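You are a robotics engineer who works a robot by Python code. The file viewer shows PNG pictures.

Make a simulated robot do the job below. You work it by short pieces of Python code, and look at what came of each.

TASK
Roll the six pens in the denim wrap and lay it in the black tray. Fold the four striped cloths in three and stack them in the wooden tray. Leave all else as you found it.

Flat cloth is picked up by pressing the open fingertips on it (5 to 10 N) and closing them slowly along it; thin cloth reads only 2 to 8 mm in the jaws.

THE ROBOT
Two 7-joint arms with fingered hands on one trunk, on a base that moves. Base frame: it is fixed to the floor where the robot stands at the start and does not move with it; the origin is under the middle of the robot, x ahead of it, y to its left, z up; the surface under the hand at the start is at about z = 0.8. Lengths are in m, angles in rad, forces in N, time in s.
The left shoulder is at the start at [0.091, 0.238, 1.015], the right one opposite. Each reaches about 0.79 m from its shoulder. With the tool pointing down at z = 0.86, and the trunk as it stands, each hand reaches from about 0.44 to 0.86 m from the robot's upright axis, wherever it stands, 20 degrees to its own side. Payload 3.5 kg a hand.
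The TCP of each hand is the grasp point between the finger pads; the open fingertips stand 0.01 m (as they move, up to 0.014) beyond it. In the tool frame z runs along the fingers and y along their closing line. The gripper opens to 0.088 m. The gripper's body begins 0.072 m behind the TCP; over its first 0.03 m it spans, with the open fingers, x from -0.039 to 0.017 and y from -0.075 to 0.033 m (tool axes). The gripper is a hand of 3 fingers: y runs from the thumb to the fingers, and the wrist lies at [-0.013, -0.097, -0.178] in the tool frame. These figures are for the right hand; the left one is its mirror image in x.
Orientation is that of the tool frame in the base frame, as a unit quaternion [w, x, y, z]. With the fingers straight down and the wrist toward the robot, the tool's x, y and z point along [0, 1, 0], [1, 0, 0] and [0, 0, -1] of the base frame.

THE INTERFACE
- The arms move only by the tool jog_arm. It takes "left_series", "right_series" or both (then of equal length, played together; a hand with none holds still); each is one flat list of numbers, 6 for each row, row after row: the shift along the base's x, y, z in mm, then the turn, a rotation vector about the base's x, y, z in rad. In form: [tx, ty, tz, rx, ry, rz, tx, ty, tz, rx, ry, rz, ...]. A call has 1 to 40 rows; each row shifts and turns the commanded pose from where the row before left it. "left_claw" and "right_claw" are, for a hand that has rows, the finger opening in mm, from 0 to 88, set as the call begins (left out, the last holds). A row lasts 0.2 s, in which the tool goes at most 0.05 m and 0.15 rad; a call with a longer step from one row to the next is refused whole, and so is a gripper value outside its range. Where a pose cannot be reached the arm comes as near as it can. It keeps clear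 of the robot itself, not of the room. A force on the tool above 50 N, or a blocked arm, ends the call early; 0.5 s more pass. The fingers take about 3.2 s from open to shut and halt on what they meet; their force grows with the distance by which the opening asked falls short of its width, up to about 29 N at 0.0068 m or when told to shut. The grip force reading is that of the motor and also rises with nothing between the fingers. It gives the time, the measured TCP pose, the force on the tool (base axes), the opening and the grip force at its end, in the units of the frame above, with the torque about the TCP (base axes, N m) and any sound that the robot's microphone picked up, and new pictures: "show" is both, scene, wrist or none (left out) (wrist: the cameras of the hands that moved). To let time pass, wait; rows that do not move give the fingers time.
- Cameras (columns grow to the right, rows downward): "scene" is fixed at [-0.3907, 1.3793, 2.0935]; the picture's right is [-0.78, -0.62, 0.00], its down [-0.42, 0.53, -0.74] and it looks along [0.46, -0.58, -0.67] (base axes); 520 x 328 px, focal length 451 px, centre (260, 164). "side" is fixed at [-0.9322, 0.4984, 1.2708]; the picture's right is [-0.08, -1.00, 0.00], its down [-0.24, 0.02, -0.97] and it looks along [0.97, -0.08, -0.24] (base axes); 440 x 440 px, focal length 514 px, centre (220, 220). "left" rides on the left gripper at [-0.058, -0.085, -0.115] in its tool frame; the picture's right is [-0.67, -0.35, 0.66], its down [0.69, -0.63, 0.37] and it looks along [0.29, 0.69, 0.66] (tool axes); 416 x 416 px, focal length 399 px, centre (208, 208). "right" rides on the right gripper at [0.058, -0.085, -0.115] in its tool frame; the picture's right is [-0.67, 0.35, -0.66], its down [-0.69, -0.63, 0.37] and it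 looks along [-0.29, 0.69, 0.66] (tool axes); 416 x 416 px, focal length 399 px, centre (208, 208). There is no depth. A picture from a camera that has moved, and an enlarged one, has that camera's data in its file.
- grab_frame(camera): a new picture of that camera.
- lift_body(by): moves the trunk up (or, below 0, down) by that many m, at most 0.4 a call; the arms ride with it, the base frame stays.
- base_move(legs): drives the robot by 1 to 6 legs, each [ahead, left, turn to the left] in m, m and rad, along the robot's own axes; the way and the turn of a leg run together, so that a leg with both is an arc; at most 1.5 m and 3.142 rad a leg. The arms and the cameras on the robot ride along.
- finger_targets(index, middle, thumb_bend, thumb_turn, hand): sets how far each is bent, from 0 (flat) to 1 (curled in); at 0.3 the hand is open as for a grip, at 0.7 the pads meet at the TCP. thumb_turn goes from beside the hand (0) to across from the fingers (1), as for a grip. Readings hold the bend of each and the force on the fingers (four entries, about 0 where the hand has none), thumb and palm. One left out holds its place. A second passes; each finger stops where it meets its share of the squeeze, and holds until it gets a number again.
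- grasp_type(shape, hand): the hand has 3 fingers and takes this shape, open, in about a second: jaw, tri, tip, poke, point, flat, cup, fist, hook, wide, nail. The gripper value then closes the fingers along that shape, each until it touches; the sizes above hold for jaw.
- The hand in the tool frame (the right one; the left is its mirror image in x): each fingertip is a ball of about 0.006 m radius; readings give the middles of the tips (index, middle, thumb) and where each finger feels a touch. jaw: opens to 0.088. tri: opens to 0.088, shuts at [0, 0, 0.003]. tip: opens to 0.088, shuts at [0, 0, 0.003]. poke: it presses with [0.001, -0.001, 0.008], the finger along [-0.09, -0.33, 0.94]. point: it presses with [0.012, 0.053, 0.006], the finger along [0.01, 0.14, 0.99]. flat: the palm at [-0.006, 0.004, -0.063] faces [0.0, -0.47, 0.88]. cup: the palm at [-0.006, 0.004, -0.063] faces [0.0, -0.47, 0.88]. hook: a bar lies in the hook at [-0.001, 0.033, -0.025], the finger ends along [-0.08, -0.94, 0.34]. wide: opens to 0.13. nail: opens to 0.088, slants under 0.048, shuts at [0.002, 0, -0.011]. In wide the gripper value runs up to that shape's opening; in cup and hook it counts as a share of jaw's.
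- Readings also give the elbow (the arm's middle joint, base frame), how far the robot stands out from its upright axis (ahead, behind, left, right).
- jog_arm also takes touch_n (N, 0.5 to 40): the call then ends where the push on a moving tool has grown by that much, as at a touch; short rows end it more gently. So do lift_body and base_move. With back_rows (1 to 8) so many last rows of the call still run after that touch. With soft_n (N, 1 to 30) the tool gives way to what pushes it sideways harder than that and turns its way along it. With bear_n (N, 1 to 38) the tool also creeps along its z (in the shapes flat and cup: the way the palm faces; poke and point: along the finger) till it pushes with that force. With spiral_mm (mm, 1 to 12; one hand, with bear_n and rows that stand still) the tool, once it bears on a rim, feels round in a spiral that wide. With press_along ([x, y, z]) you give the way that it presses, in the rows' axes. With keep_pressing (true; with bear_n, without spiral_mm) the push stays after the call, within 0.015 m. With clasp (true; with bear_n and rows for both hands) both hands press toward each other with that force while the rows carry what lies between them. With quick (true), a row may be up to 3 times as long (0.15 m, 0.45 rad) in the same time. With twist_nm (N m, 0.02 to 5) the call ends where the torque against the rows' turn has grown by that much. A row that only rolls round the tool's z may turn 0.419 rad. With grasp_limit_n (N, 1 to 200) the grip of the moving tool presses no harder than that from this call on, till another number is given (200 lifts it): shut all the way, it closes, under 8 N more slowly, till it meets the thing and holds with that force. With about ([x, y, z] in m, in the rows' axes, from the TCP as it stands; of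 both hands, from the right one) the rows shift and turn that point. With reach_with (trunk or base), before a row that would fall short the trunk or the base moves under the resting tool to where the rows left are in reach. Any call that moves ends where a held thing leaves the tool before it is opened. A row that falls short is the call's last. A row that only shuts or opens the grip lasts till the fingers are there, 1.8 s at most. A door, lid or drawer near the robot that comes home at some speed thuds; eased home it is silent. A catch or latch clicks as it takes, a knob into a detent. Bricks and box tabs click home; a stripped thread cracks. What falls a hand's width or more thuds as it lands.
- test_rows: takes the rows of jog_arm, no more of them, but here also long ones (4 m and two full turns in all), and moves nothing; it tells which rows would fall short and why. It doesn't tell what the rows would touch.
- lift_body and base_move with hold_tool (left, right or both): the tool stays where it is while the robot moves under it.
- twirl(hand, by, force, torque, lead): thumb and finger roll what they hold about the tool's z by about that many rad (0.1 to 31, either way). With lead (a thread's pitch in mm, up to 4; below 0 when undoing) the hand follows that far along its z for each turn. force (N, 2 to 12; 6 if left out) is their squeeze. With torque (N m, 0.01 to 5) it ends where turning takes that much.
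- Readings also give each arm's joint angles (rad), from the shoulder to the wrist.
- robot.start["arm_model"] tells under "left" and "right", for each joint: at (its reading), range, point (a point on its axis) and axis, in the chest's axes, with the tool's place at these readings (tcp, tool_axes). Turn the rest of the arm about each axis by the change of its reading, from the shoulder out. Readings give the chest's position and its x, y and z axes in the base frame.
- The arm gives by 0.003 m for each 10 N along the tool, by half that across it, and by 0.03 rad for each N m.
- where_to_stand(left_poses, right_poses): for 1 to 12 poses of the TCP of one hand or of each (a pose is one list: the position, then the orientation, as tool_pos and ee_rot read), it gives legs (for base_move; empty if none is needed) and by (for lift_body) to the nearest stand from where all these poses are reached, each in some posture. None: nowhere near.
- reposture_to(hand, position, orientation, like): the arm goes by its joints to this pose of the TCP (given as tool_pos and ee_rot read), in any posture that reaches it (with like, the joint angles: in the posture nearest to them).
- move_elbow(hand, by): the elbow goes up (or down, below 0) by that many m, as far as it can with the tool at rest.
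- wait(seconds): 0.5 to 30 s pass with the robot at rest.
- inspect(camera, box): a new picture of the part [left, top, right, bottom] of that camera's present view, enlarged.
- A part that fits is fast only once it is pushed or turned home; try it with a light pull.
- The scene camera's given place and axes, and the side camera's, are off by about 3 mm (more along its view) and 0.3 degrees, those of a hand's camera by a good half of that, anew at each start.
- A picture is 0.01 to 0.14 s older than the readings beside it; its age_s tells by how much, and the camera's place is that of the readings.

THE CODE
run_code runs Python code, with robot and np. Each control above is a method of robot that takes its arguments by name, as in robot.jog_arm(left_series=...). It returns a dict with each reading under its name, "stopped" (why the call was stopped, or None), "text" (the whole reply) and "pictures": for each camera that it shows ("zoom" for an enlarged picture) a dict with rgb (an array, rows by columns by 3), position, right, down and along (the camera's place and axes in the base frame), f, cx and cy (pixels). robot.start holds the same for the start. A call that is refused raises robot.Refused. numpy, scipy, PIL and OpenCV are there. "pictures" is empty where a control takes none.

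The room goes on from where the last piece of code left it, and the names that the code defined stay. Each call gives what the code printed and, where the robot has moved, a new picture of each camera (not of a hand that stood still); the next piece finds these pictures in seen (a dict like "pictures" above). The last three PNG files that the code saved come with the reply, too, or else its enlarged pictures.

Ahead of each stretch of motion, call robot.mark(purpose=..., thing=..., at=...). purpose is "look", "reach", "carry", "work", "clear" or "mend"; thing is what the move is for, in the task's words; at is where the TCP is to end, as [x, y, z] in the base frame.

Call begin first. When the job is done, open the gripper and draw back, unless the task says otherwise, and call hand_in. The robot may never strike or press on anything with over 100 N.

Request:
begin()

```text
The code runs in /workdir/runs/start0.
time: 0.0
left_tool_pos: [0.3165, 0.4622, 0.9278]
left_ee_rot: [0.0, 0.708, 0.706, 0.0]
left_ft_force: [0.0, 0.0, 0.0]
left_torque: [0.0, 0.0, 0.0]
left_width: 0.0877
left_grip_force: 0.1
left_shape: jaw
left_bend: [0.3, 0.3, 0.3, 0.97]
left_finger forces: [0.1, 0.0, 0.0, 0.0, 0.0, 0.0]
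left_fingertips: [[-0.005, 0.049, 0.0019], [0.0089, 0.05, 0.0032], [0.0002, -0.0501, 0.0011]]
left_joint angles: [-0.841, 1.124, 1.492, 2.342, 2.117, -1.491, 0.651]
left_elbow: [-0.052, 0.505, 1.012]
right_tool_pos: [0.4605, 0.0815, 1.0129]
right_ee_rot: [-0.001, 0.708, 0.707, -0.001]
right_ft_force: [0.0, 0.0, 0.0]
right_torque: [0.0, 0.0, 0.0]
right_width: 0.0877
right_grip_force: 0.1
right_shape: jaw
right_bend: [0.3, 0.3, 0.3, 0.97]
right_finger forces: [0.1, 0.0, 0.0, 0.0, 0.0, 0.1]
right_fingertips: [[0.0047, 0.049, 0.0021], [-0.0087, 0.0509, 0.0032], [0.0003, -0.0493, 0.0014]]
right_joint angles: [2.58, 0.614, -1.524, 1.796, -2.063, 1.744, -1.944]
right_elbow: [0.354, -0.218, 1.23]
trunk travel left (down, up): [-0.105, 0.349]
robot x, y, heading: [-0.0036, 0.0009, 0.001]
stands out: [0.52, 0.24, 0.57, 0.3]
chest position: [0.068, 0.0019, 1.0151]
chest axes: [[0.9483, -0.0006, -0.3175], [0.0, 1.0, -0.0018], [0.3175, 0.0018, 0.9483]]
at 0 s; pictures: scene, right, left, side
```

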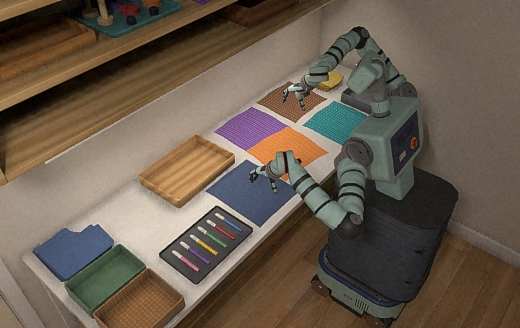

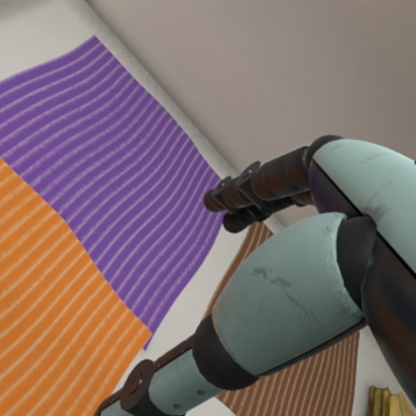

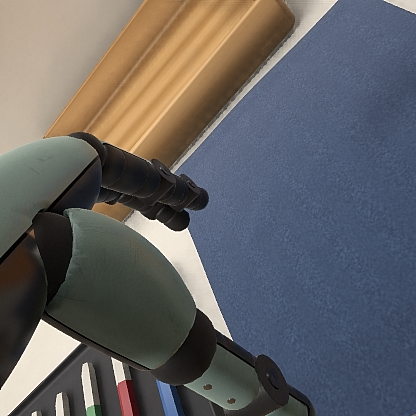

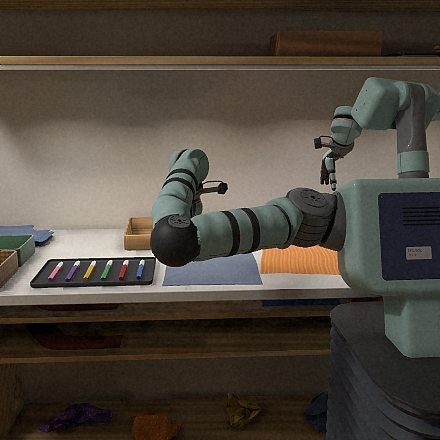

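```python
import numpy as np
from PIL import Image
print(robot.start.keys())
for k,v in robot.start['pictures'].items():
    print(k,{a:b for a,b in v.items() if a!='rgb'})
print(robot.start['arm_model'])
r=robot.inspect(camera='scene',box=[140,130,320,300])
print(r['text'])
print({a:b for a,b in r['pictures']['zoom'].items() if a!='rgb'}, r['pictures']['zoom']['rgb'].shape)
Z1=r['pictures']['zoom']
r=robot.inspect(camera='scene',box=[200,50,380,220])
Z2=r['pictures']['zoom']
r=robot.inspect(camera='scene',box=[10,180,260,328])
Z3=r['pictures']['zoom']
```

```text
dict_keys(['stopped', 'text', 'time', 'left_tool_pos', 'left_ee_rot', 'left_ft_force', 'left_torque', 'left_width', 'left_grip_force', 'left_shape', 'left_bend', 'left_finger forces', 'left_fingertips', 'left_joint angles', 'left_elbow', 'right_tool_pos', 'right_ee_rot', 'right_ft_force', 'right_torque', 'right_width', 'right_grip_force', 'right_shape', 'right_bend', 'right_finger forces', 'right_fingertips', 'right_joint angles', 'right_elbow', 'trunk travel left (down, up)', 'robot x, y, heading', 'stands out', 'chest position', 'chest axes', 'pictures', 'arm_model'])
scene {'position': array([-0.3907,  1.3793,  2.0935]), 'right': array([-0.782 , -0.6233,  0.    ]), 'down': array([-0.4206,  0.5276, -0.7381]), 'along': array([ 0.4601, -0.5772, -0.6747]), 'f': 450.6, 'cx': 260.0, 'cy': 164.0, 'age_s': 0.055}
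right {'position': array([0.3772, 0.1389, 1.1288]), 'right': array([ 0.349 , -0.6701,  0.6551]), 'down': array([-0.6313, -0.6848, -0.3642]), 'along': array([ 0.6926, -0.2865, -0.6619]), 'f': 399.0, 'cx': 208.0, 'cy': 208.0, 'age_s': 0.028}
left {'position': array([0.2304, 0.4041, 1.043 ]), 'right': array([-0.3496, -0.6687, -0.6562]), 'down': array([-0.6278,  0.6871, -0.3657]), 'along': array([ 0.6954,  0.2841, -0.6601]), 'f': 399.0, 'cx': 208.0, 'cy': 208.0, 'age_s': 0.021}
side {'position': array([-0.9322,  0.4984,  1.2708]), 'right': array([-0.0819, -0.9966,  0.    ]), 'down': array([-0.2422,  0.0199, -0.97  ]), 'along': array([ 0.9668, -0.0795, -0.243 ]), 'f': 513.8, 'cx': 220.0, 'cy': 220.0, 'age_s': 0.083}
{'left': {'at': [-0.84055, 1.12329, 1.49208, 2.34223, 2.11726, -1.48999, 0.65031], 'range': [[-1.15192, 2.96706], [-0.40143, 2.56563], [-2.56563, 2.56563], [0.03491, 2.51327], [-2.86234, 2.86234], [-2.86234, 2.86234], [-3.00197, 3.00197]], 'point': [[0.0366, 0.1712, 0.0008], [0.0217, 0.2366, 0.0072], [-0.024, 0.312, -0.0124], [-0.1135, 0.5029, -0.0403], [-0.0407, 0.5116, 0.0215], [0.1108, 0.4709, 0.1363], [0.1562, 0.471, 0.1053]], 'axis': [[0.0014, -0.9548, -0.2972], [0.669, 0.2218, -0.7094], [0.5063, -0.8347, 0.2165], [0.6242, 0.1815, -0.7599], [-0.7796, 0.2092, -0.5904], [-0.7092, -0.6879, -0.1546], [-0.826, -0.0022, 0.5637]], 'slides': [False, False, False, False, False, False, False], 'tcp': [0.2596, 0.4588, -0.0012], 'tool_axes': [[0.0007, 1.0, 0.005], [0.9473, -0.0023, 0.3204], [0.3204, 0.0045, -0.9473]]}, 'right': {'at': [2.5789, 0.61383, -1.52455, 1.79542, -2.06211, 1.74376, -1.94447], 'range': [[-1.15192, 2.96706], [-0.40143, 2.56563], [-2.56563, 2.56563], [0.03491, 2.51327], [-2.86234, 2.86234], [-2.86234, 2.86234], [-3.00197, 3.00197]], 'point': [[0.0368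, -0.1749, 0.0002], [0.0474, -0.2314, 0.0352], [0.093, -0.2367, 0.113], [0.203, -0.2204, 0.2944], [0.2189, -0.126, 0.3005], [0.2207, 0.0646, 0.2621], [0.2661, 0.0647, 0.231]], 'axis': [[-0.0003, -0.9559, 0.2938], [0.8474, -0.1563, -0.5074], [0.5049, -0.0584, 0.8612], [-0.8541, 0.1105, 0.5083], [0.0092, 0.9803, -0.1976], [-0.0435, 0.3199, -0.9465], [0.8246, 0.0018, -0.5658]], 'slides': [False, False, False, False, False, False, False], 'tcp': [0.3691, 0.0777, 0.1244], 'tool_axes': [[0.0006, 1.0, 0.004], [0.9481, -0.0018, 0.318], [0.318, 0.0036, -0.9481]]}}
1.93 times; it has an f, cx and cy of its own
{'position': array([-0.3907,  1.3793,  2.0935]), 'right': array([-0.782 , -0.6233,  0.    ]), 'down': array([-0.4206,  0.5276, -0.7381]), 'along': array([ 0.4601, -0.5772, -0.6747]), 'f': 869.4, 'cx': 317.9, 'cy': 65.6, 'age_s': 0.055} (328, 520, 3)
at 0 s; pictures: 002_zoom.png, 003_zoom.png, 004_zoom.png
```

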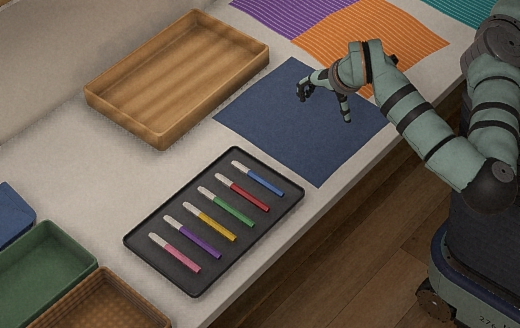

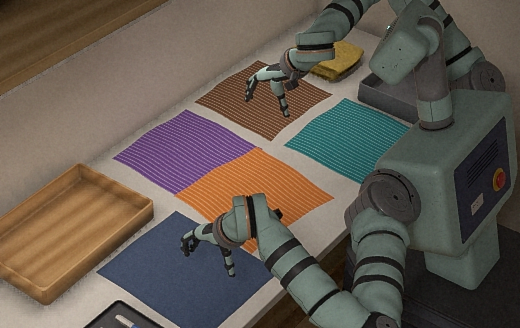

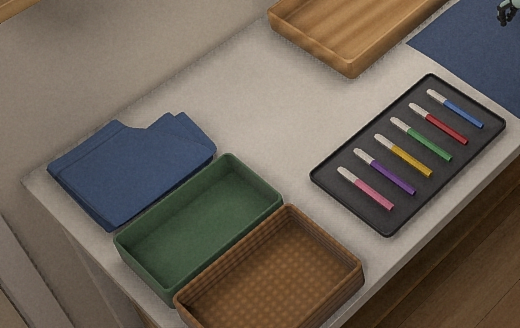

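```python
import cv2
def ray(c,u,v):
    d=np.array(c['along'])+np.array(c['right'])*(u-c['cx'])/c['f']+np.array(c['down'])*(v-c['cy'])/c['f']
    return d/np.linalg.norm(d)
def hit(c,u,v,z=0.8):
    d=ray(c,u,v);p=np.array(c['position']);return p+d*(z-p[2])/d[2]
def proj(c,P):
    P=np.asarray(P,float)-np.array(c['position'])
    M=np.linalg.inv(np.array([c['right'],c['down'],c['along']]).T)
    q=P@M.T
    return np.stack([c['cx']+c['f']*q[...,0]/q[...,2],c['cy']+c['f']*q[...,1]/q[...,2]],-1),q[...,2]
def tri(*obs):
    A=np.zeros((3,3));b=np.zeros(3)
    for c,u,v in obs:
        d=ray(c,u,v);M=np.eye(3)-np.outer(d,d);A+=M;b+=M@np.array(c['position'])
    P=np.linalg.solve(A,b)
    return P,[float(np.linalg.norm(np.cross(P-np.array(c['position']),ray(c,u,v)))) for c,u,v in obs]
def ortho(cams,xr,yr,z=0.8,res=0.001,grid=0.05,name=None,gain=1.0):
    # image up = +x, image left = +y
    if isinstance(cams,dict): cams=[cams]
    xs=np.arange(xr[1],xr[0],-res);ys=np.arange(yr[1],yr[0],-res)
    X,Y=np.meshgrid(xs,ys,indexing='ij');P=np.stack([X,Y,np.full_like(X,z)],-1)
    out=np.zeros(X.shape+(3,),np.uint8)
    for c in cams:
        uv,d=proj(c,P);h,w=c['rgb'].shape[:2]
        m=(d>0)&(uv[...,0]>1)&(uv[...,0]<w-1)&(uv[...,1]>1)&(uv[...,1]<h-1)
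        im=cv2.remap(np.ascontiguousarray(c['rgb']),(uv[...,0]-.5).astype(np.float32),(uv[...,1]-.5).astype(np.float32),cv2.INTER_CUBIC)
        out[m]=im[m]
    out=np.clip(out.astype(float)*gain,0,255).astype(np.uint8)
    if grid:
        o=out.copy()
        for x in np.arange(np.ceil(xr[0]/grid)*grid,xr[1],grid):
            r=int(round((xr[1]-x)/res));cv2.line(o,(0,r),(o.shape[1],r),(255,255,255),1)
        for y in np.arange(np.ceil(yr[0]/grid)*grid,yr[1],grid):
            q=int(round((yr[1]-y)/res));cv2.line(o,(q,0),(q,o.shape[0]),(255,255,255),1)
        out=cv2.addWeighted(o,0.25,out,0.75,0)
        for x in np.arange(np.ceil(xr[0]/grid)*grid,xr[1],grid):
            r=int(round((xr[1]-x)/res));cv2.putText(out,'%.2f'%x,(2,r-2),0,0.38,(255,255,0),1)
        for y in np.arange(np.ceil(yr[0]/grid)*grid,yr[1],grid):
            q=int(round((yr[1]-y)/res));cv2.putText(out,'%.2f'%y,(q+2,12),0,0.38,(255,255,0),1)
    if name: Image.fromarray(out).save(name)
    return out
def zoom(cam,box):
    return robot.inspect(camera=cam,box=[int(b) for b in box])['pictures']['zoom']
def scene_tiles(xr,yr,z=0.8,w=130,h=82,cam='scene',c0=None):
    c0=c0 or robot.start['pictures'][cam]
    H,W=c0['rgb'].shape[:2]
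    X,Y=np.meshgrid(np.linspace(*xr,25),np.linspace(*yr,25));uv,_=proj(c0,np.stack([X,Y,np.full_like(X,z)],-1));uv=uv.reshape(-1,2)
    uv=uv[(uv[:,0]>0)&(uv[:,0]<W)&(uv[:,1]>0)&(uv[:,1]<H)]
    T=[]
    for u in np.arange(uv[:,0].min()-2,uv[:,0].max(),w-4):
        for v in np.arange(uv[:,1].min()-2,uv[:,1].max(),h-4):
            if ((uv[:,0]>=u)&(uv[:,0]<=u+w)&(uv[:,1]>=v)&(uv[:,1]<=v+h)).any():
                uu=min(max(u,0),W-w);vv=min(max(v,0),H-h)
                T.append(zoom(cam,[uu,vv,uu+w,vv+h]))
    return T
T0=scene_tiles((0.1,0.85),(-0.7,1.1),w=104,h=66)
print(len(T0))
ortho(T0,(0.1,0.85),(0.1,1.1),name='a.png',gain=1.3)
ortho(T0,(0.1,0.85),(-0.7,0.35),name='b.png',gain=1.3)
s=zoom('side',[0,190,220,330]);S1=s
s2=zoom('side',[150,200,370,330]);S2=s2
Image.fromarray(np.vstack([s['rgb'],s2['rgb']])).resize((880,1760)).save('c.png')
```

```text
18
at 0 s; pictures: a.png, b.png, c.png
```

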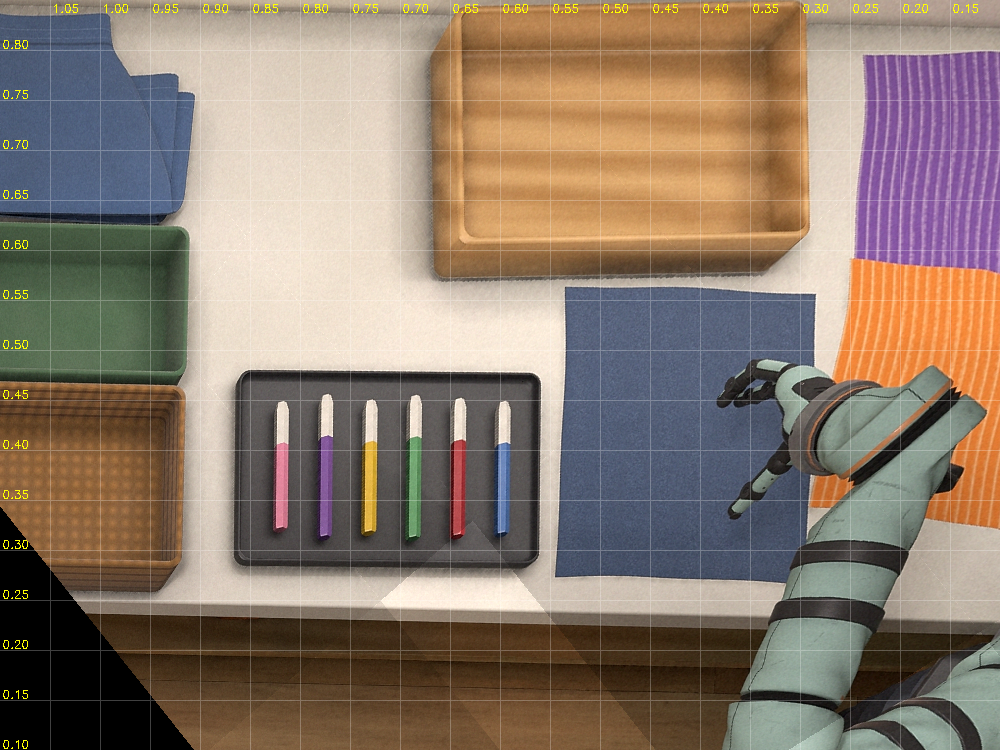

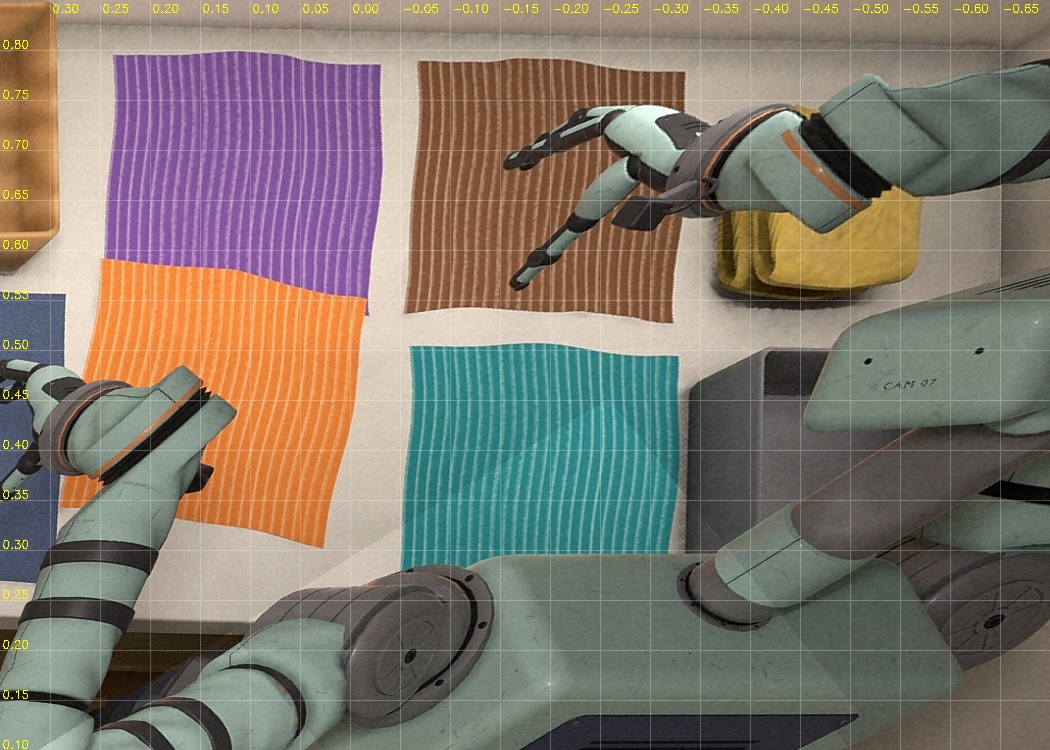

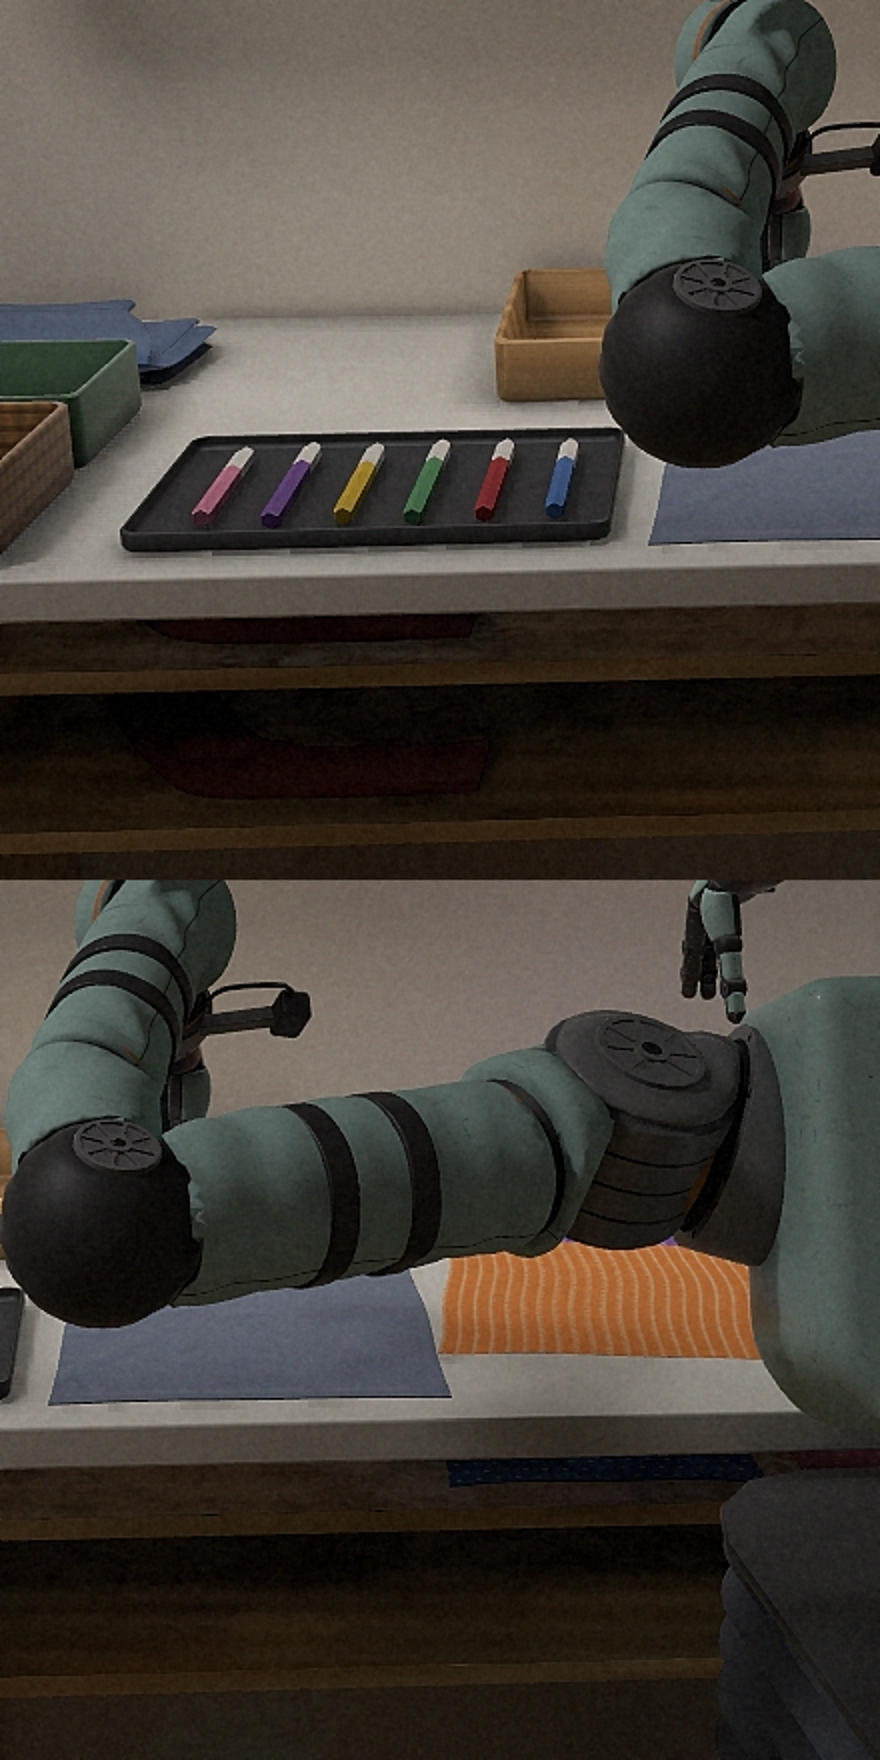

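```python
sc=robot.grab_frame(camera='scene')['pictures']['scene'];sd=robot.grab_frame(camera='side')['pictures']['side']
def up(c,k=2,g=1.5,name=None):
    im=np.clip(cv2.resize(c['rgb'],None,fx=k,fy=k,interpolation=cv2.INTER_CUBIC).astype(float)*g,0,255).astype(np.uint8)
    if name: Image.fromarray(im).save(name)
    return im
up(sc,2,1.6,'a.png');up(sd,2,1.8,'b.png')
```

```text
at 0 s; pictures: a.png, b.png
```

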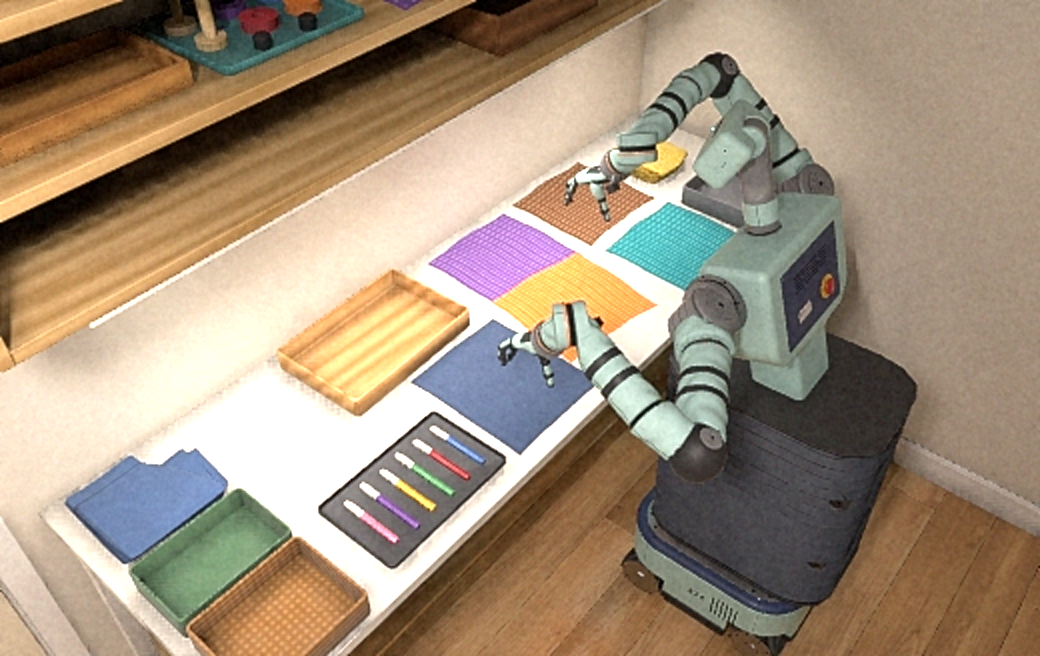

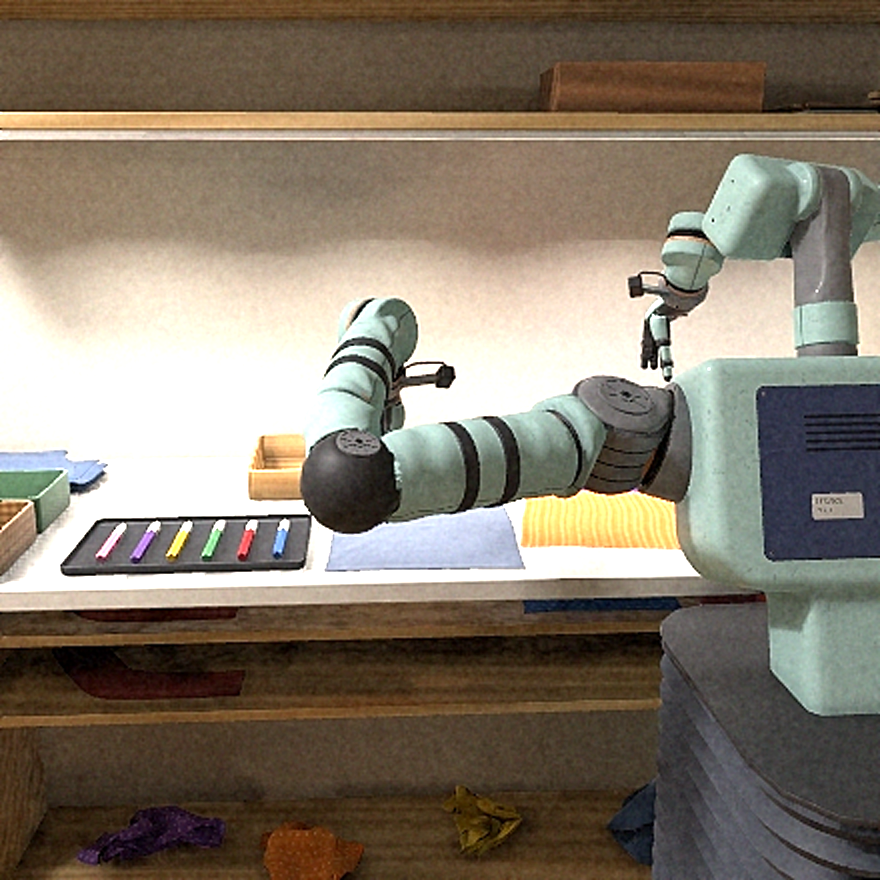

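```python
def plane(c,a,b):
    n=np.cross(ray(c,*a),ray(c,*b));return n/np.linalg.norm(n),np.array(c['position'])
n,p=plane(sd,(0,69),(330,69))
for uv in [(46,162.5),(300,17)]:
    d=ray(sc,*uv);t=n@(p-sc['position'])/(n@d);print('shelf',sc['position']+t*d)
# wrap near-left corner
P=np.array([0.274,0.544,0.8]);uv,_=proj(sc,P)
print(tri((sc,*uv),(S1,650/2,542/2)))
print(tri((sc,*uv),(S2,49/2,(1403-880)/2)))
print(hit(S2,49/2,(1403-880)/2),hit(S2,451/2,(1397-880)/2),hit(S2,440/2,(1353-880)/2))
# wooden tray near left rim corner
P=np.array([0.612,0.637,0.8]);uv,_=proj(sc,P)
print('rim',tri((sc,*uv),(S1,498/2,340/2)))
P=np.array([0.573,0.663,0.8]);uv,_=proj(sc,P)
print('foot',tri((sc,*uv),(S1,500/2,399/2)))
P=np.array([0.29,0.862,0.8]);uv,_=proj(sc,P)
print('black',tri((sc,*uv),(S1,123/2,532/2)))
a=ortho(robot.start['pictures']['left'],(0.2,0.85),(0.3,0.9),name='a.png')
a=ortho(robot.start['pictures']['right'],(0.3,0.9),(-0.4,0.3),name='b.png')
```

```text
shelf [0.55662796 1.05748733 1.32889123]
shelf [ 0.53613811 -0.03344585  1.33167575]
(array([0.27386921, 0.54358383, 0.80186906]), [0.0014246530371883244, 0.0014246530371881958])
(array([0.27376742, 0.54388944, 0.80157822]), [0.0009918203730651567, 0.0009918203730652215])
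[0.2796666  0.54336321 0.8       ] [0.26929762 0.29171137 0.8       ] [0.34963669 0.28594313 0.8       ]
rim (array([0.57422288, 0.66400817, 0.85037867]), [0.0017332723666156555, 0.0017332723666155655])
foot (array([0.5703009, 0.6641053, 0.8052473]), [0.0016643544957373041, 0.0016643544957372365])
black (array([0.28432789, 0.86527097, 0.81395866]), [0.002424010395652187, 0.002424010395652496])
at 0 s; pictures: a.png, b.png
```

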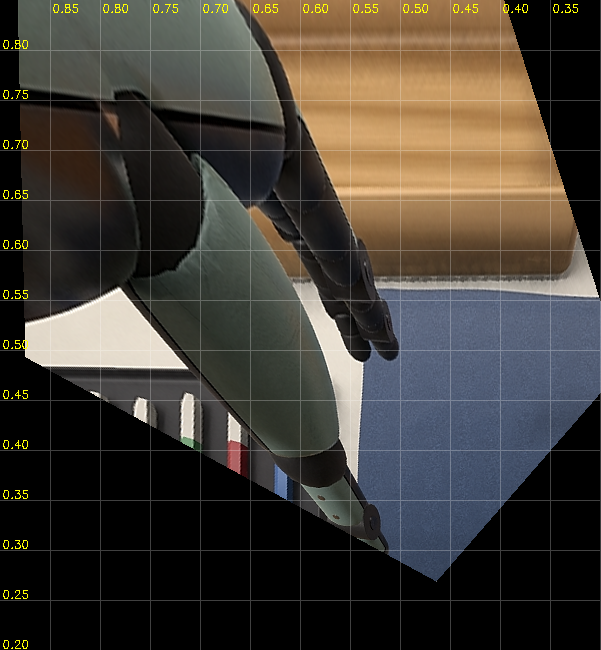

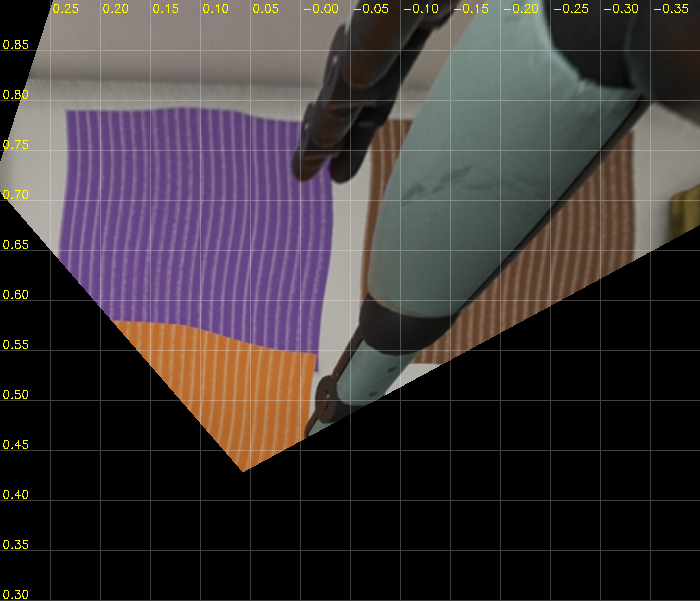

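```python
from scipy.spatial.transform import Rotation as Rot, Slerp
from scipy.optimize import least_squares
R0=Rot.from_matrix(np.array([[0,1,0],[1,0,0],[0,0,-1.]]).T)
def ori(yaw=0,pitch=0,roll=0):
    # degrees. pitch>0: wrist goes forward (about the yawed base y); roll about yawed base x
    return Rot.from_euler('z',yaw,degrees=True)*Rot.from_euler('y',pitch,degrees=True)*Rot.from_euler('x',roll,degrees=True)*R0
def q2R(q): return Rot.from_quat([q[1],q[2],q[3],q[0]])
def R2q(R): q=R.as_quat();return [float(q[3]),float(q[0]),float(q[1]),float(q[2])]
ST=dict(robot.start)
def upd(r):
    for k,v in r.items():
        if k!='pictures': ST[k]=v
    return r
def pose(h): return np.array(ST[h+'_tool_pos'],float),q2R(ST[h+'_ee_rot'])
def rep(hs=('left','right')):
    if isinstance(hs,str): hs=[hs]
    print('t',ST['time'],'stopped:',ST['stopped'],'base',ST.get('robot x, y, heading'),'chest',ST.get('chest position'))
    for h in hs:
        p,R=pose(h);e=(R*R0.inv()).as_euler('ZYX',degrees=True)
        print(' ',h,np.round(p,4),'ypr',np.round(e,1),'F',ST[h+'_ft_force'],'w',ST[h+'_width'],'g',ST[h+'_grip_force'],'ff',ST[h+'_finger forces'],'elb',ST[h+'_elbow'],'q',ST[h+'_joint angles'])
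AM=robot.start['arm_model']
def fk(h,q,cp,cA):
    m=AM[h];R=np.eye(3);t=np.zeros(3);pts=[]
    for i in range(7):
        a=np.array(m['axis'][i]);a/=np.linalg.norm(a);p=np.array(m['point'][i])
        pts.append(R@p+t)
        Ri=Rot.from_rotvec(a*(q[i]-m['at'][i])).as_matrix()
        t=R@(p-Ri@p)+t;R=R@Ri
    C=np.array(cA).T
    return C@(R@np.array(m['tcp'])+t)+cp, C@R@np.array(m['tool_axes']).T, np.array(pts)@C.T+cp
def ik(h,p,R,q0,cp,cA):
    lo,hi=np.array(AM[h]['range']).T;Rm=R.as_matrix();q0=np.clip(q0,lo+.03,hi-.03)
    def f(q):
        a,B,_=fk(h,q,cp,cA)
        return np.r_[(a-p)*10,Rot.from_matrix(B@Rm.T).as_rotvec()*2,0.01*(q-q0)]
    s=least_squares(f,q0,bounds=(lo+.02,hi-.02))
    a,B,pts=fk(h,s.x,cp,cA)
    return s.x,np.linalg.norm(a-p),np.linalg.norm(Rot.from_matrix(B@Rm.T).as_rotvec()),pts
for h in ('left','right'):
    a,B,pts=fk(h,ST[h+'_joint angles'],np.array(ST['chest position']),ST['chest axes']);print(a,pose(h)[0]);print(pts.round(3))
z=zoom('side',[35,250,110,295]);up(z,2,1.8,'a.png')
z=zoom('scene',[165,205,252,280]);up(z,2,1.4,'b.png')
```

```text
[0.3137575  0.46067419 0.93058923] [0.3165 0.4622 0.9278]
[[ 0.103  0.173  1.004]
 [ 0.091  0.238  1.015]
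 [ 0.041  0.314  1.01 ]
 [-0.052  0.505  1.012]
 [ 0.036  0.514  1.048]
 [ 0.217  0.473  1.108]
 [ 0.25   0.473  1.064]]
[0.45735538 0.07976638 1.01628056] [0.4605 0.0815 1.0129]
[[ 0.103 -0.173  1.004]
 [ 0.124 -0.229  1.034]
 [ 0.192 -0.235  1.093]
 [ 0.354 -0.218  1.231]
 [ 0.371 -0.124  1.231]
 [ 0.36   0.067  1.194]
 [ 0.393  0.067  1.15 ]]
at 0 s; pictures: a.png, b.png
```

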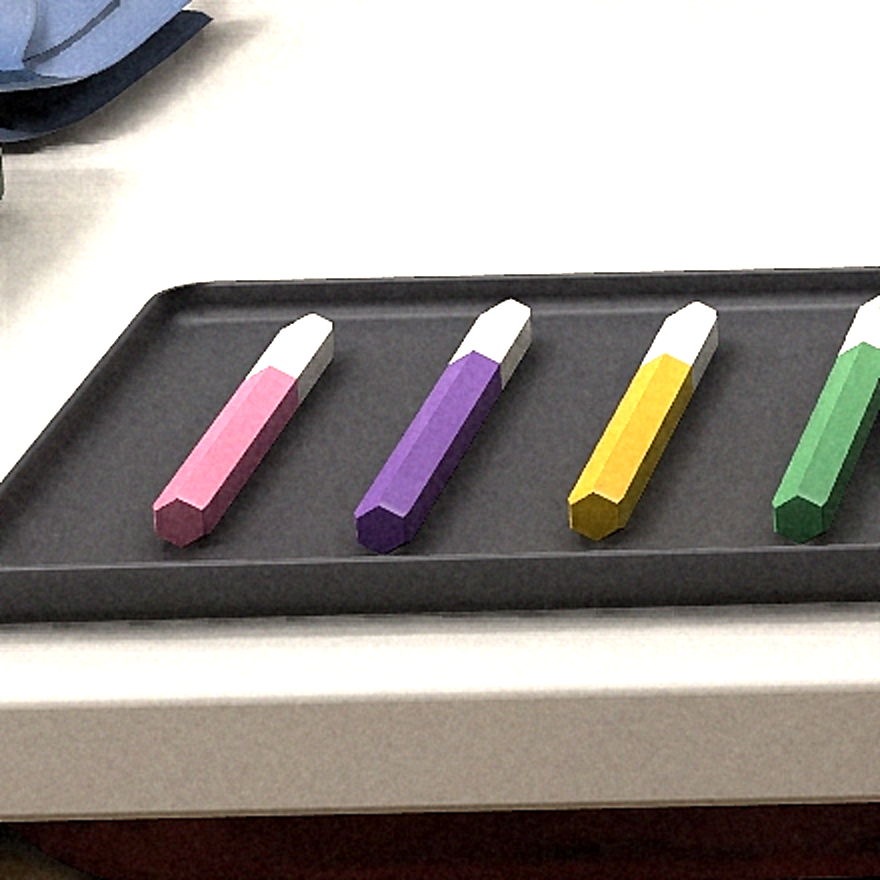

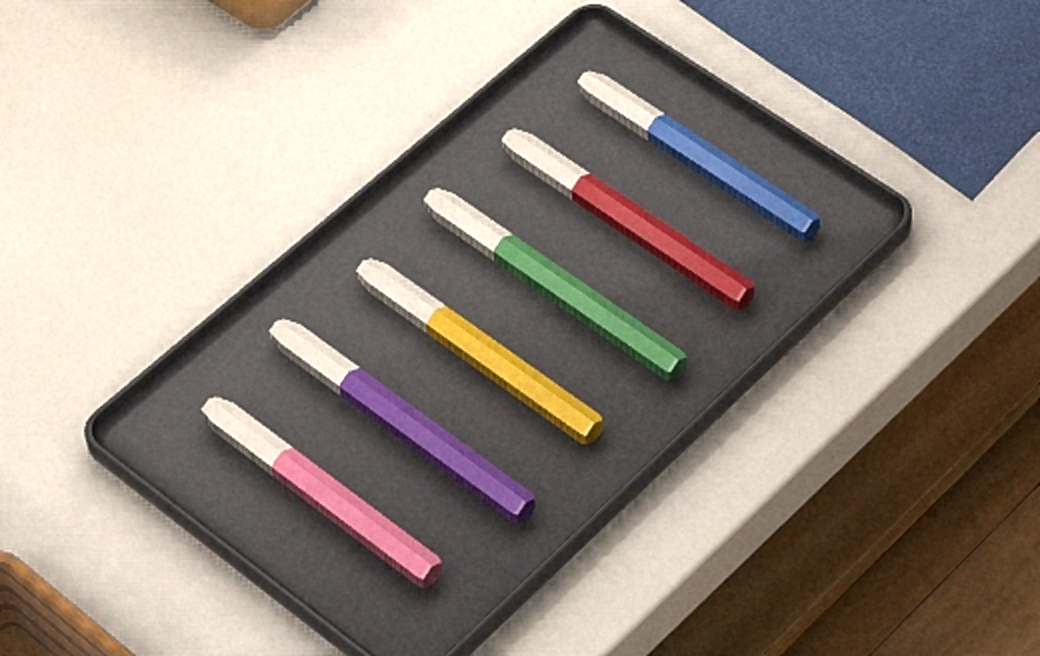

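```python
zs=zoom('side',[35,250,110,295]);zc=zoom('scene',[165,205,252,280])
for nm,a,b in [('pink',(431,572),(179,521)),('purple',(525,507),(381,528)),('yellow',(593,430),(594,516)),('green',(677,365),(799,519))]:
    print(nm,tri((zc,a[0]/2,a[1]/2),(zs,b[0]/2,b[1]/2)))
ends={'pink':((431,572),(208,405)),'purple':((525,507),(276,327)),'yellow':((593,430),(363,266)),'green':((677,365),(430,196)),'red':((745,294),(508,137)),'blue':((811,226),(584,79))}
for k,(a,b) in ends.items():
    A=hit(zc,a[0]/2,a[1]/2,0.810);B=hit(zc,b[0]/2,b[1]/2,0.810);print(k,A.round(4),B.round(4),((A+B)/2).round(4),np.linalg.norm(A-B).round(4),np.degrees(np.arctan2(*(B-A)[[1,0]])).round(1))
def chain(h,poses,base,q=None,dz=0,verbose=True):
    cp=np.array(robot.start['chest position'])+np.array([base[0],base[1],dz]);cA=robot.start['chest axes']
    q=np.array(q if q is not None else ST[h+'_joint angles'])
    for p,o in poses:
        q,e,er,pts=ik(h,np.array(p),ori(*o),q,cp,cA)
        if verbose: print(h,p,o,'err %.3f %.2f'%(e,er),'q',q.round(2),'elb',pts[3].round(2))
    return q
B=(-0.2,0.44)
q=chain('left',[((0.2,0.8,0.93),(-30,0,0)),((0.38,0.6,0.9),(-60,0,0)),((0.38,0.6,0.81),(-90,0,0)),((0.38,0.82,0.81),(-90,0,0)),((0.37,0.6,0.86),(-45,0,0)),((0.37,0.42,0.81),(0,0,0)),((0.29,0.5,0.81),(0,0,0)),((0.4,0.42,0.82),(0,-35,0)),((0.42,0.42,0.82),(0,20,0)),((0.44,0.42,0.82),(0,60,0))],B)
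q=chain('right',[((0.26,0.4,1.0),(0,0,0)),((0.29,0.33,0.81),(0,0,0)),((0.4,0.33,0.82),(0,-35,0)),((0.42,0.33,0.82),(0,20,0)),((0.44,0.33,0.82),(0,60,0))],B)
```

```text
pink (array([0.31587175, 0.82436752, 0.81164894]), [0.00033940510574077625, 0.0003394051057404388])
purple (array([0.30812143, 0.78029334, 0.81167521]), [0.0002484160194943293, 0.0002484160194945018])
yellow (array([0.31254367, 0.73650052, 0.81122554]), [0.00047523407890424495, 0.00047523407890450847])
green (array([0.30758939, 0.69223496, 0.81118153]), [0.00027002581601939536, 0.00027002581601899767])
pink [0.3165 0.824  0.81  ] [0.441 0.823 0.81 ] [0.3788 0.8235 0.81  ] 0.1245 -0.4
purple [0.3089 0.7798 0.81  ] [0.4479 0.779  0.81  ] [0.3784 0.7794 0.81  ] 0.139 -0.3
yellow [0.3129 0.7364 0.81  ] [0.4426 0.7348 0.81  ] [0.3777 0.7356 0.81  ] 0.1297 -0.7
green [0.3081 0.6919 0.81  ] [0.447 0.691 0.81 ] [0.3775 0.6915 0.81  ] 0.1389 -0.3
red [0.3102 0.6478 0.81  ] [0.4437 0.6473 0.81  ] [0.3769 0.6475 0.81  ] 0.1335 -0.2
blue [0.312  0.6039 0.81  ] [0.4406 0.6032 0.81  ] [0.3763 0.6036 0.81  ] 0.1286 -0.3
left (0.2, 0.8, 0.93) (-30, 0, 0) err 0.000 0.00 q [-0.73  1.55  1.3   2.24  2.2  -1.26  0.35] elb [-0.14  0.98  1.06]
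left (0.38, 0.6, 0.9) (-60, 0, 0) err 0.000 0.00 q [-1.1   2.53  1.5   1.57  2.39 -0.97 -0.16] elb [0.11 0.86 1.11]
left (0.38, 0.6, 0.81) (-90, 0, 0) err 0.029 0.12 q [-1.13  2.55  1.26  1.55  2.79 -0.88 -1.06] elb [0.12 0.86 1.09]
left (0.38, 0.82, 0.81) (-90, 0, 0) err 0.020 0.22 q [-1.13  2.37  1.14  1.3   2.84 -1.23 -1.22] elb [0.08 0.9  1.1 ]
left (0.37, 0.6, 0.86) (-45, 0, 0) err 0.000 0.00 q [-0.84  2.55  1.06  1.75  2.15 -0.59  0.17] elb [0.11 0.85 1.14]
left (0.37, 0.42, 0.81) (0, 0, 0) err 0.121 0.37 q [-1.13  2.55  1.43  2.1   1.13 -0.88  1.91] elb [0.12 0.86 1.1 ]
left (0.29, 0.5, 0.81) (0, 0, 0) err 0.050 0.20 q [-1.13  2.55  1.43  2.25  1.24 -1.18  2.06] elb [0.12 0.86 1.1 ]
left (0.4, 0.42, 0.82) (0, -35, 0) err 0.129 0.39 q [-1.13  2.55  1.33  2.17  0.46 -0.99  2.28] elb [0.12 0.86 1.1 ]
left (0.42, 0.42, 0.82) (0, 20, 0) err 0.145 0.47 q [-1.13  2.55  1.46  1.92  1.55 -0.82  1.58] elb [0.12 0.86 1.1 ]
left (0.44, 0.42, 0.82) (0, 60, 0) err 0.182 0.74 q [-1.13  2.55  1.45  1.74  2.28 -0.98  1.29] elb [0.12 0.86 1.1 ]
right (0.26, 0.4, 1.0) (0, 0, 0) err 0.000 0.00 q [ 2.51  1.01 -1.56  2.15 -2.1   1.69 -1.96] elb [0.14 0.1  1.22]
right (0.29, 0.33, 0.81) (0, 0, 0) err 0.000 0.00 q [ 2.07  1.08 -1.8   2.32 -2.66  1.48 -1.69] elb [0.18 0.06 1.11]
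right (0.4, 0.33, 0.82) (0, -35, 0) err 0.016 0.18 q [ 2.57  0.42 -2.55  2.04 -2.84  1.31 -0.81] elb [0.17 0.26 1.2 ]
right (0.42, 0.33, 0.82) (0, 20, 0) err 0.000 0.00 q [ 2.16  0.85 -1.92  1.47 -1.73  1.17 -2.43] elb [0.2  0.12 1.12]
right (0.44, 0.33, 0.82) (0, 60, 0) err 0.032 0.25 q [ 1.98  0.63 -1.77  0.89 -1.57  1.79 -2.98] elb [0.23 0.17 1.06]
at 0 s; pictures: 029_zoom.png, 030_zoom.png
```

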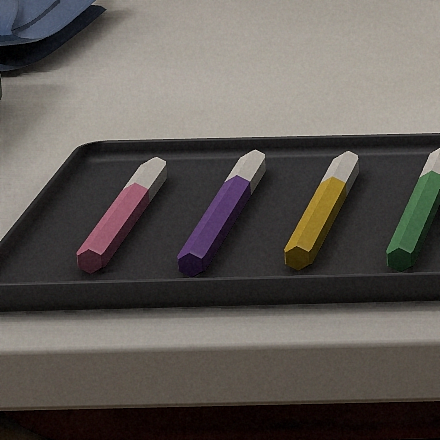

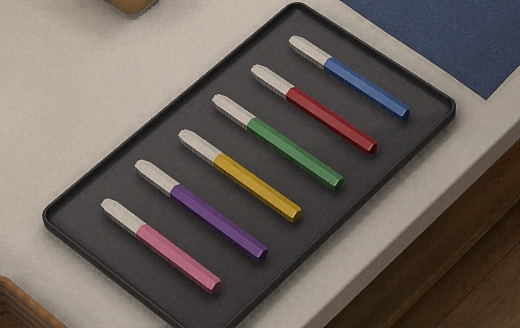

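```python
import time
def rotm(a,t):
    K=np.array([[0,-a[2],a[1]],[a[2],0,-a[0]],[-a[1],a[0],0]]);return np.eye(3)+np.sin(t)*K+(1-np.cos(t))*K@K
AMn={h:dict(ax=np.array(AM[h]['axis'])/np.linalg.norm(AM[h]['axis'],axis=1)[:,None],pt=np.array(AM[h]['point']),at=np.array(AM[h]['at']),tcp=np.array(AM[h]['tcp']),T=np.array(AM[h]['tool_axes']).T,rg=np.array(AM[h]['range'])) for h in AM}
def fkj(h,q,cp,C):
    m=AMn[h];R=C.copy();t=cp.copy();pts=[];axs=[]
    for i in range(7):
        p=m['pt'][i];pts.append(R@p+t);axs.append(R@m['ax'][i])
        Ri=rotm(m['ax'][i],q[i]-m['at'][i]);t=R@(p-Ri@p)+t;R=R@Ri
    P=R@m['tcp']+t;pts=np.array(pts);axs=np.array(axs)
    J=np.vstack([np.cross(axs,P-pts).T,axs.T*0.2])
    return P,R@m['T'],pts,J
def ik2(h,p,Rm,q,cp,C,it=40,k=0.1):
    lo,hi=AMn[h]['rg'].T;mid=(lo+hi)/2;hw=(hi-lo)/2;q=np.array(q,float)
    for n in range(it):
        P,R,pts,J=fkj(h,q,cp,C)
        e=np.r_[p-P,0.2*Rot.from_matrix(Rm@R.T).as_rotvec()]
        Jp=J.T@np.linalg.inv(J@J.T+1e-4*np.eye(6))
        g=-((q-mid)/hw)**5*(k if n<it-6 else 0)
        dq=Jp@e+(np.eye(7)-Jp@J)@g*3
        dq*=min(1,0.3/max(abs(dq).max(),1e-9));q=np.clip(q+dq,lo+.02,hi-.02)
    P,R,pts,J=fkj(h,q,cp,C)
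    return q,np.linalg.norm(np.r_[p-P,0.2*Rot.from_matrix(Rm@R.T).as_rotvec()]),pts
def sols(h,p,o,base,dz=0,n=30):
    cp=np.array(robot.start['chest position'])+np.array([base[0],base[1],dz]);C=np.array(robot.start['chest axes']).T
    lo,hi=AMn[h]['rg'].T;out=[]
    for i in range(n):
        q,e,pts=ik2(h,np.array(p),ori(*o).as_matrix(),np.random.uniform(lo,hi),cp,C,it=80)
        if e<0.002 and not any(abs(q-s[0]).max()<0.4 for s in out): out.append((q,pts[3]))
    return out
def chain(h,poses,base,q=None,dz=0):
    cp=np.array(robot.start['chest position'])+np.array([base[0],base[1],dz]);C=np.array(robot.start['chest axes']).T
    q=np.array(q if q is not None else ST[h+'_joint angles'])
    for p,o in poses:
        q,e,pts=ik2(h,np.array(p),ori(*o).as_matrix(),q,cp,C)
        print(h,p,o,'err %.3f'%e,'q',q.round(2),'elb',pts[3].round(2))
    return q
for p,o in [((0.38,0.7,0.81),(-90,0,0)),((0.38,0.42,0.81),(0,0,0))]:
    print(p,o)
    for s in sols('left',p,o,B): print('  ',s[0].round(2),s[1].round(2))
PL=[((0.2,0.8,0.93),(-30,0,0)),((0.38,0.6,0.9),(-60,0,0)),((0.38,0.6,0.81),(-90,0,0)),((0.38,0.82,0.81),(-90,0,0)),((0.37,0.6,0.86),(-45,0,0)),((0.37,0.42,0.81),(0,0,0)),((0.29,0.5,0.81),(0,0,0)),((0.4,0.42,0.82),(0,-35,0)),((0.42,0.42,0.82),(0,20,0)),((0.44,0.42,0.82),(0,60,0))]
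q=chain('left',PL,B)
```

```text
(0.38, 0.7, 0.81) (-90, 0, 0)
   [ 1.58  1.3  -1.32  1.43 -1.24  1.37  1.47] [0.13 0.9  1.03]
   [ 2.12  0.06  2.19  1.42 -0.53 -2.34 -1.68] [0.22 0.58 1.06]
   [ 2.29  1.11 -2.53  1.41 -2.82 -1.09 -1.55] [0.16 0.83 1.15]
   [ 2.13  0.07  2.21  1.42  0.87  2.32 -0.26] [0.22 0.58 1.06]
   [ 1.13  1.05 -0.48  1.41  2.38 -1.86 -0.5 ] [0.13 0.89 0.93]
   [ 1.33  1.23 -0.91  1.42 -1.54  1.56  1.51] [0.13 0.9  0.99]
(0.38, 0.42, 0.81) (0, 0, 0)
   [ 1.72  0.59 -1.25  1.71  1.41 -1.83  2.07] [0.23 0.71 0.99]
   [ 2.24  0.58 -1.91  1.71 -2.29  1.22 -1.68] [0.21 0.67 1.13]
   [ 1.19  0.11 -0.5   1.68  0.98 -2.38  1.7 ] [0.16 0.63 0.82]
   [ 1.06 -0.27 -0.16  1.67  1.93  2.26  2.7 ] [0.1  0.55 0.8 ]
left (0.2, 0.8, 0.93) (-30, 0, 0) err 0.000 q [-0.28  1.47  1.    2.25  2.21 -1.52  0.5 ] elb [-0.12  0.98  1.  ]
left (0.38, 0.6, 0.9) (-60, 0, 0) err 0.000 q [-0.94  2.54  1.28  1.57  2.52 -0.88 -0.27] elb [0.11 0.85 1.13]
left (0.38, 0.6, 0.81) (-90, 0, 0) err 0.089 q [-1.13  2.55  1.32  1.32  2.84 -1.1  -1.  ] elb [0.12 0.86 1.1 ]
left (0.38, 0.82, 0.81) (-90, 0, 0) err 0.133 q [-1.13  2.47  1.42  0.94  2.84 -1.62 -1.23] elb [0.1  0.88 1.1 ]
left (0.37, 0.6, 0.86) (-45, 0, 0) err 0.000 q [-0.85  2.54  1.08  1.75  2.13 -0.6   0.18] elb [0.11 0.85 1.14]
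left (0.37, 0.42, 0.81) (0, 0, 0) err 0.263 q [-0.99  2.55  1.34  1.87  1.47 -1.38  2.24] elb [0.11 0.85 1.12]
left (0.29, 0.5, 0.81) (0, 0, 0) err 0.131 q [-0.98  2.55  1.32  2.15  1.42 -1.42  2.32] elb [0.11 0.85 1.12]
left (0.4, 0.42, 0.82) (0, -35, 0) err 0.332 q [-1.13  2.55  1.34  2.09  1.05 -2.14  2.92] elb [0.12 0.86 1.1 ]
left (0.42, 0.42, 0.82) (0, 20, 0) err 0.307 q [-1.    2.55  1.35  1.45  2.01 -1.28  1.65] elb [0.11 0.85 1.12]
left (0.44, 0.42, 0.82) (0, 60, 0) err 0.414 q [-1.13  2.55  1.45  0.88  2.84 -1.96  1.45] elb [0.12 0.86 1.1 ]
at 0 s; pictures: none, as the robot has not moved
```

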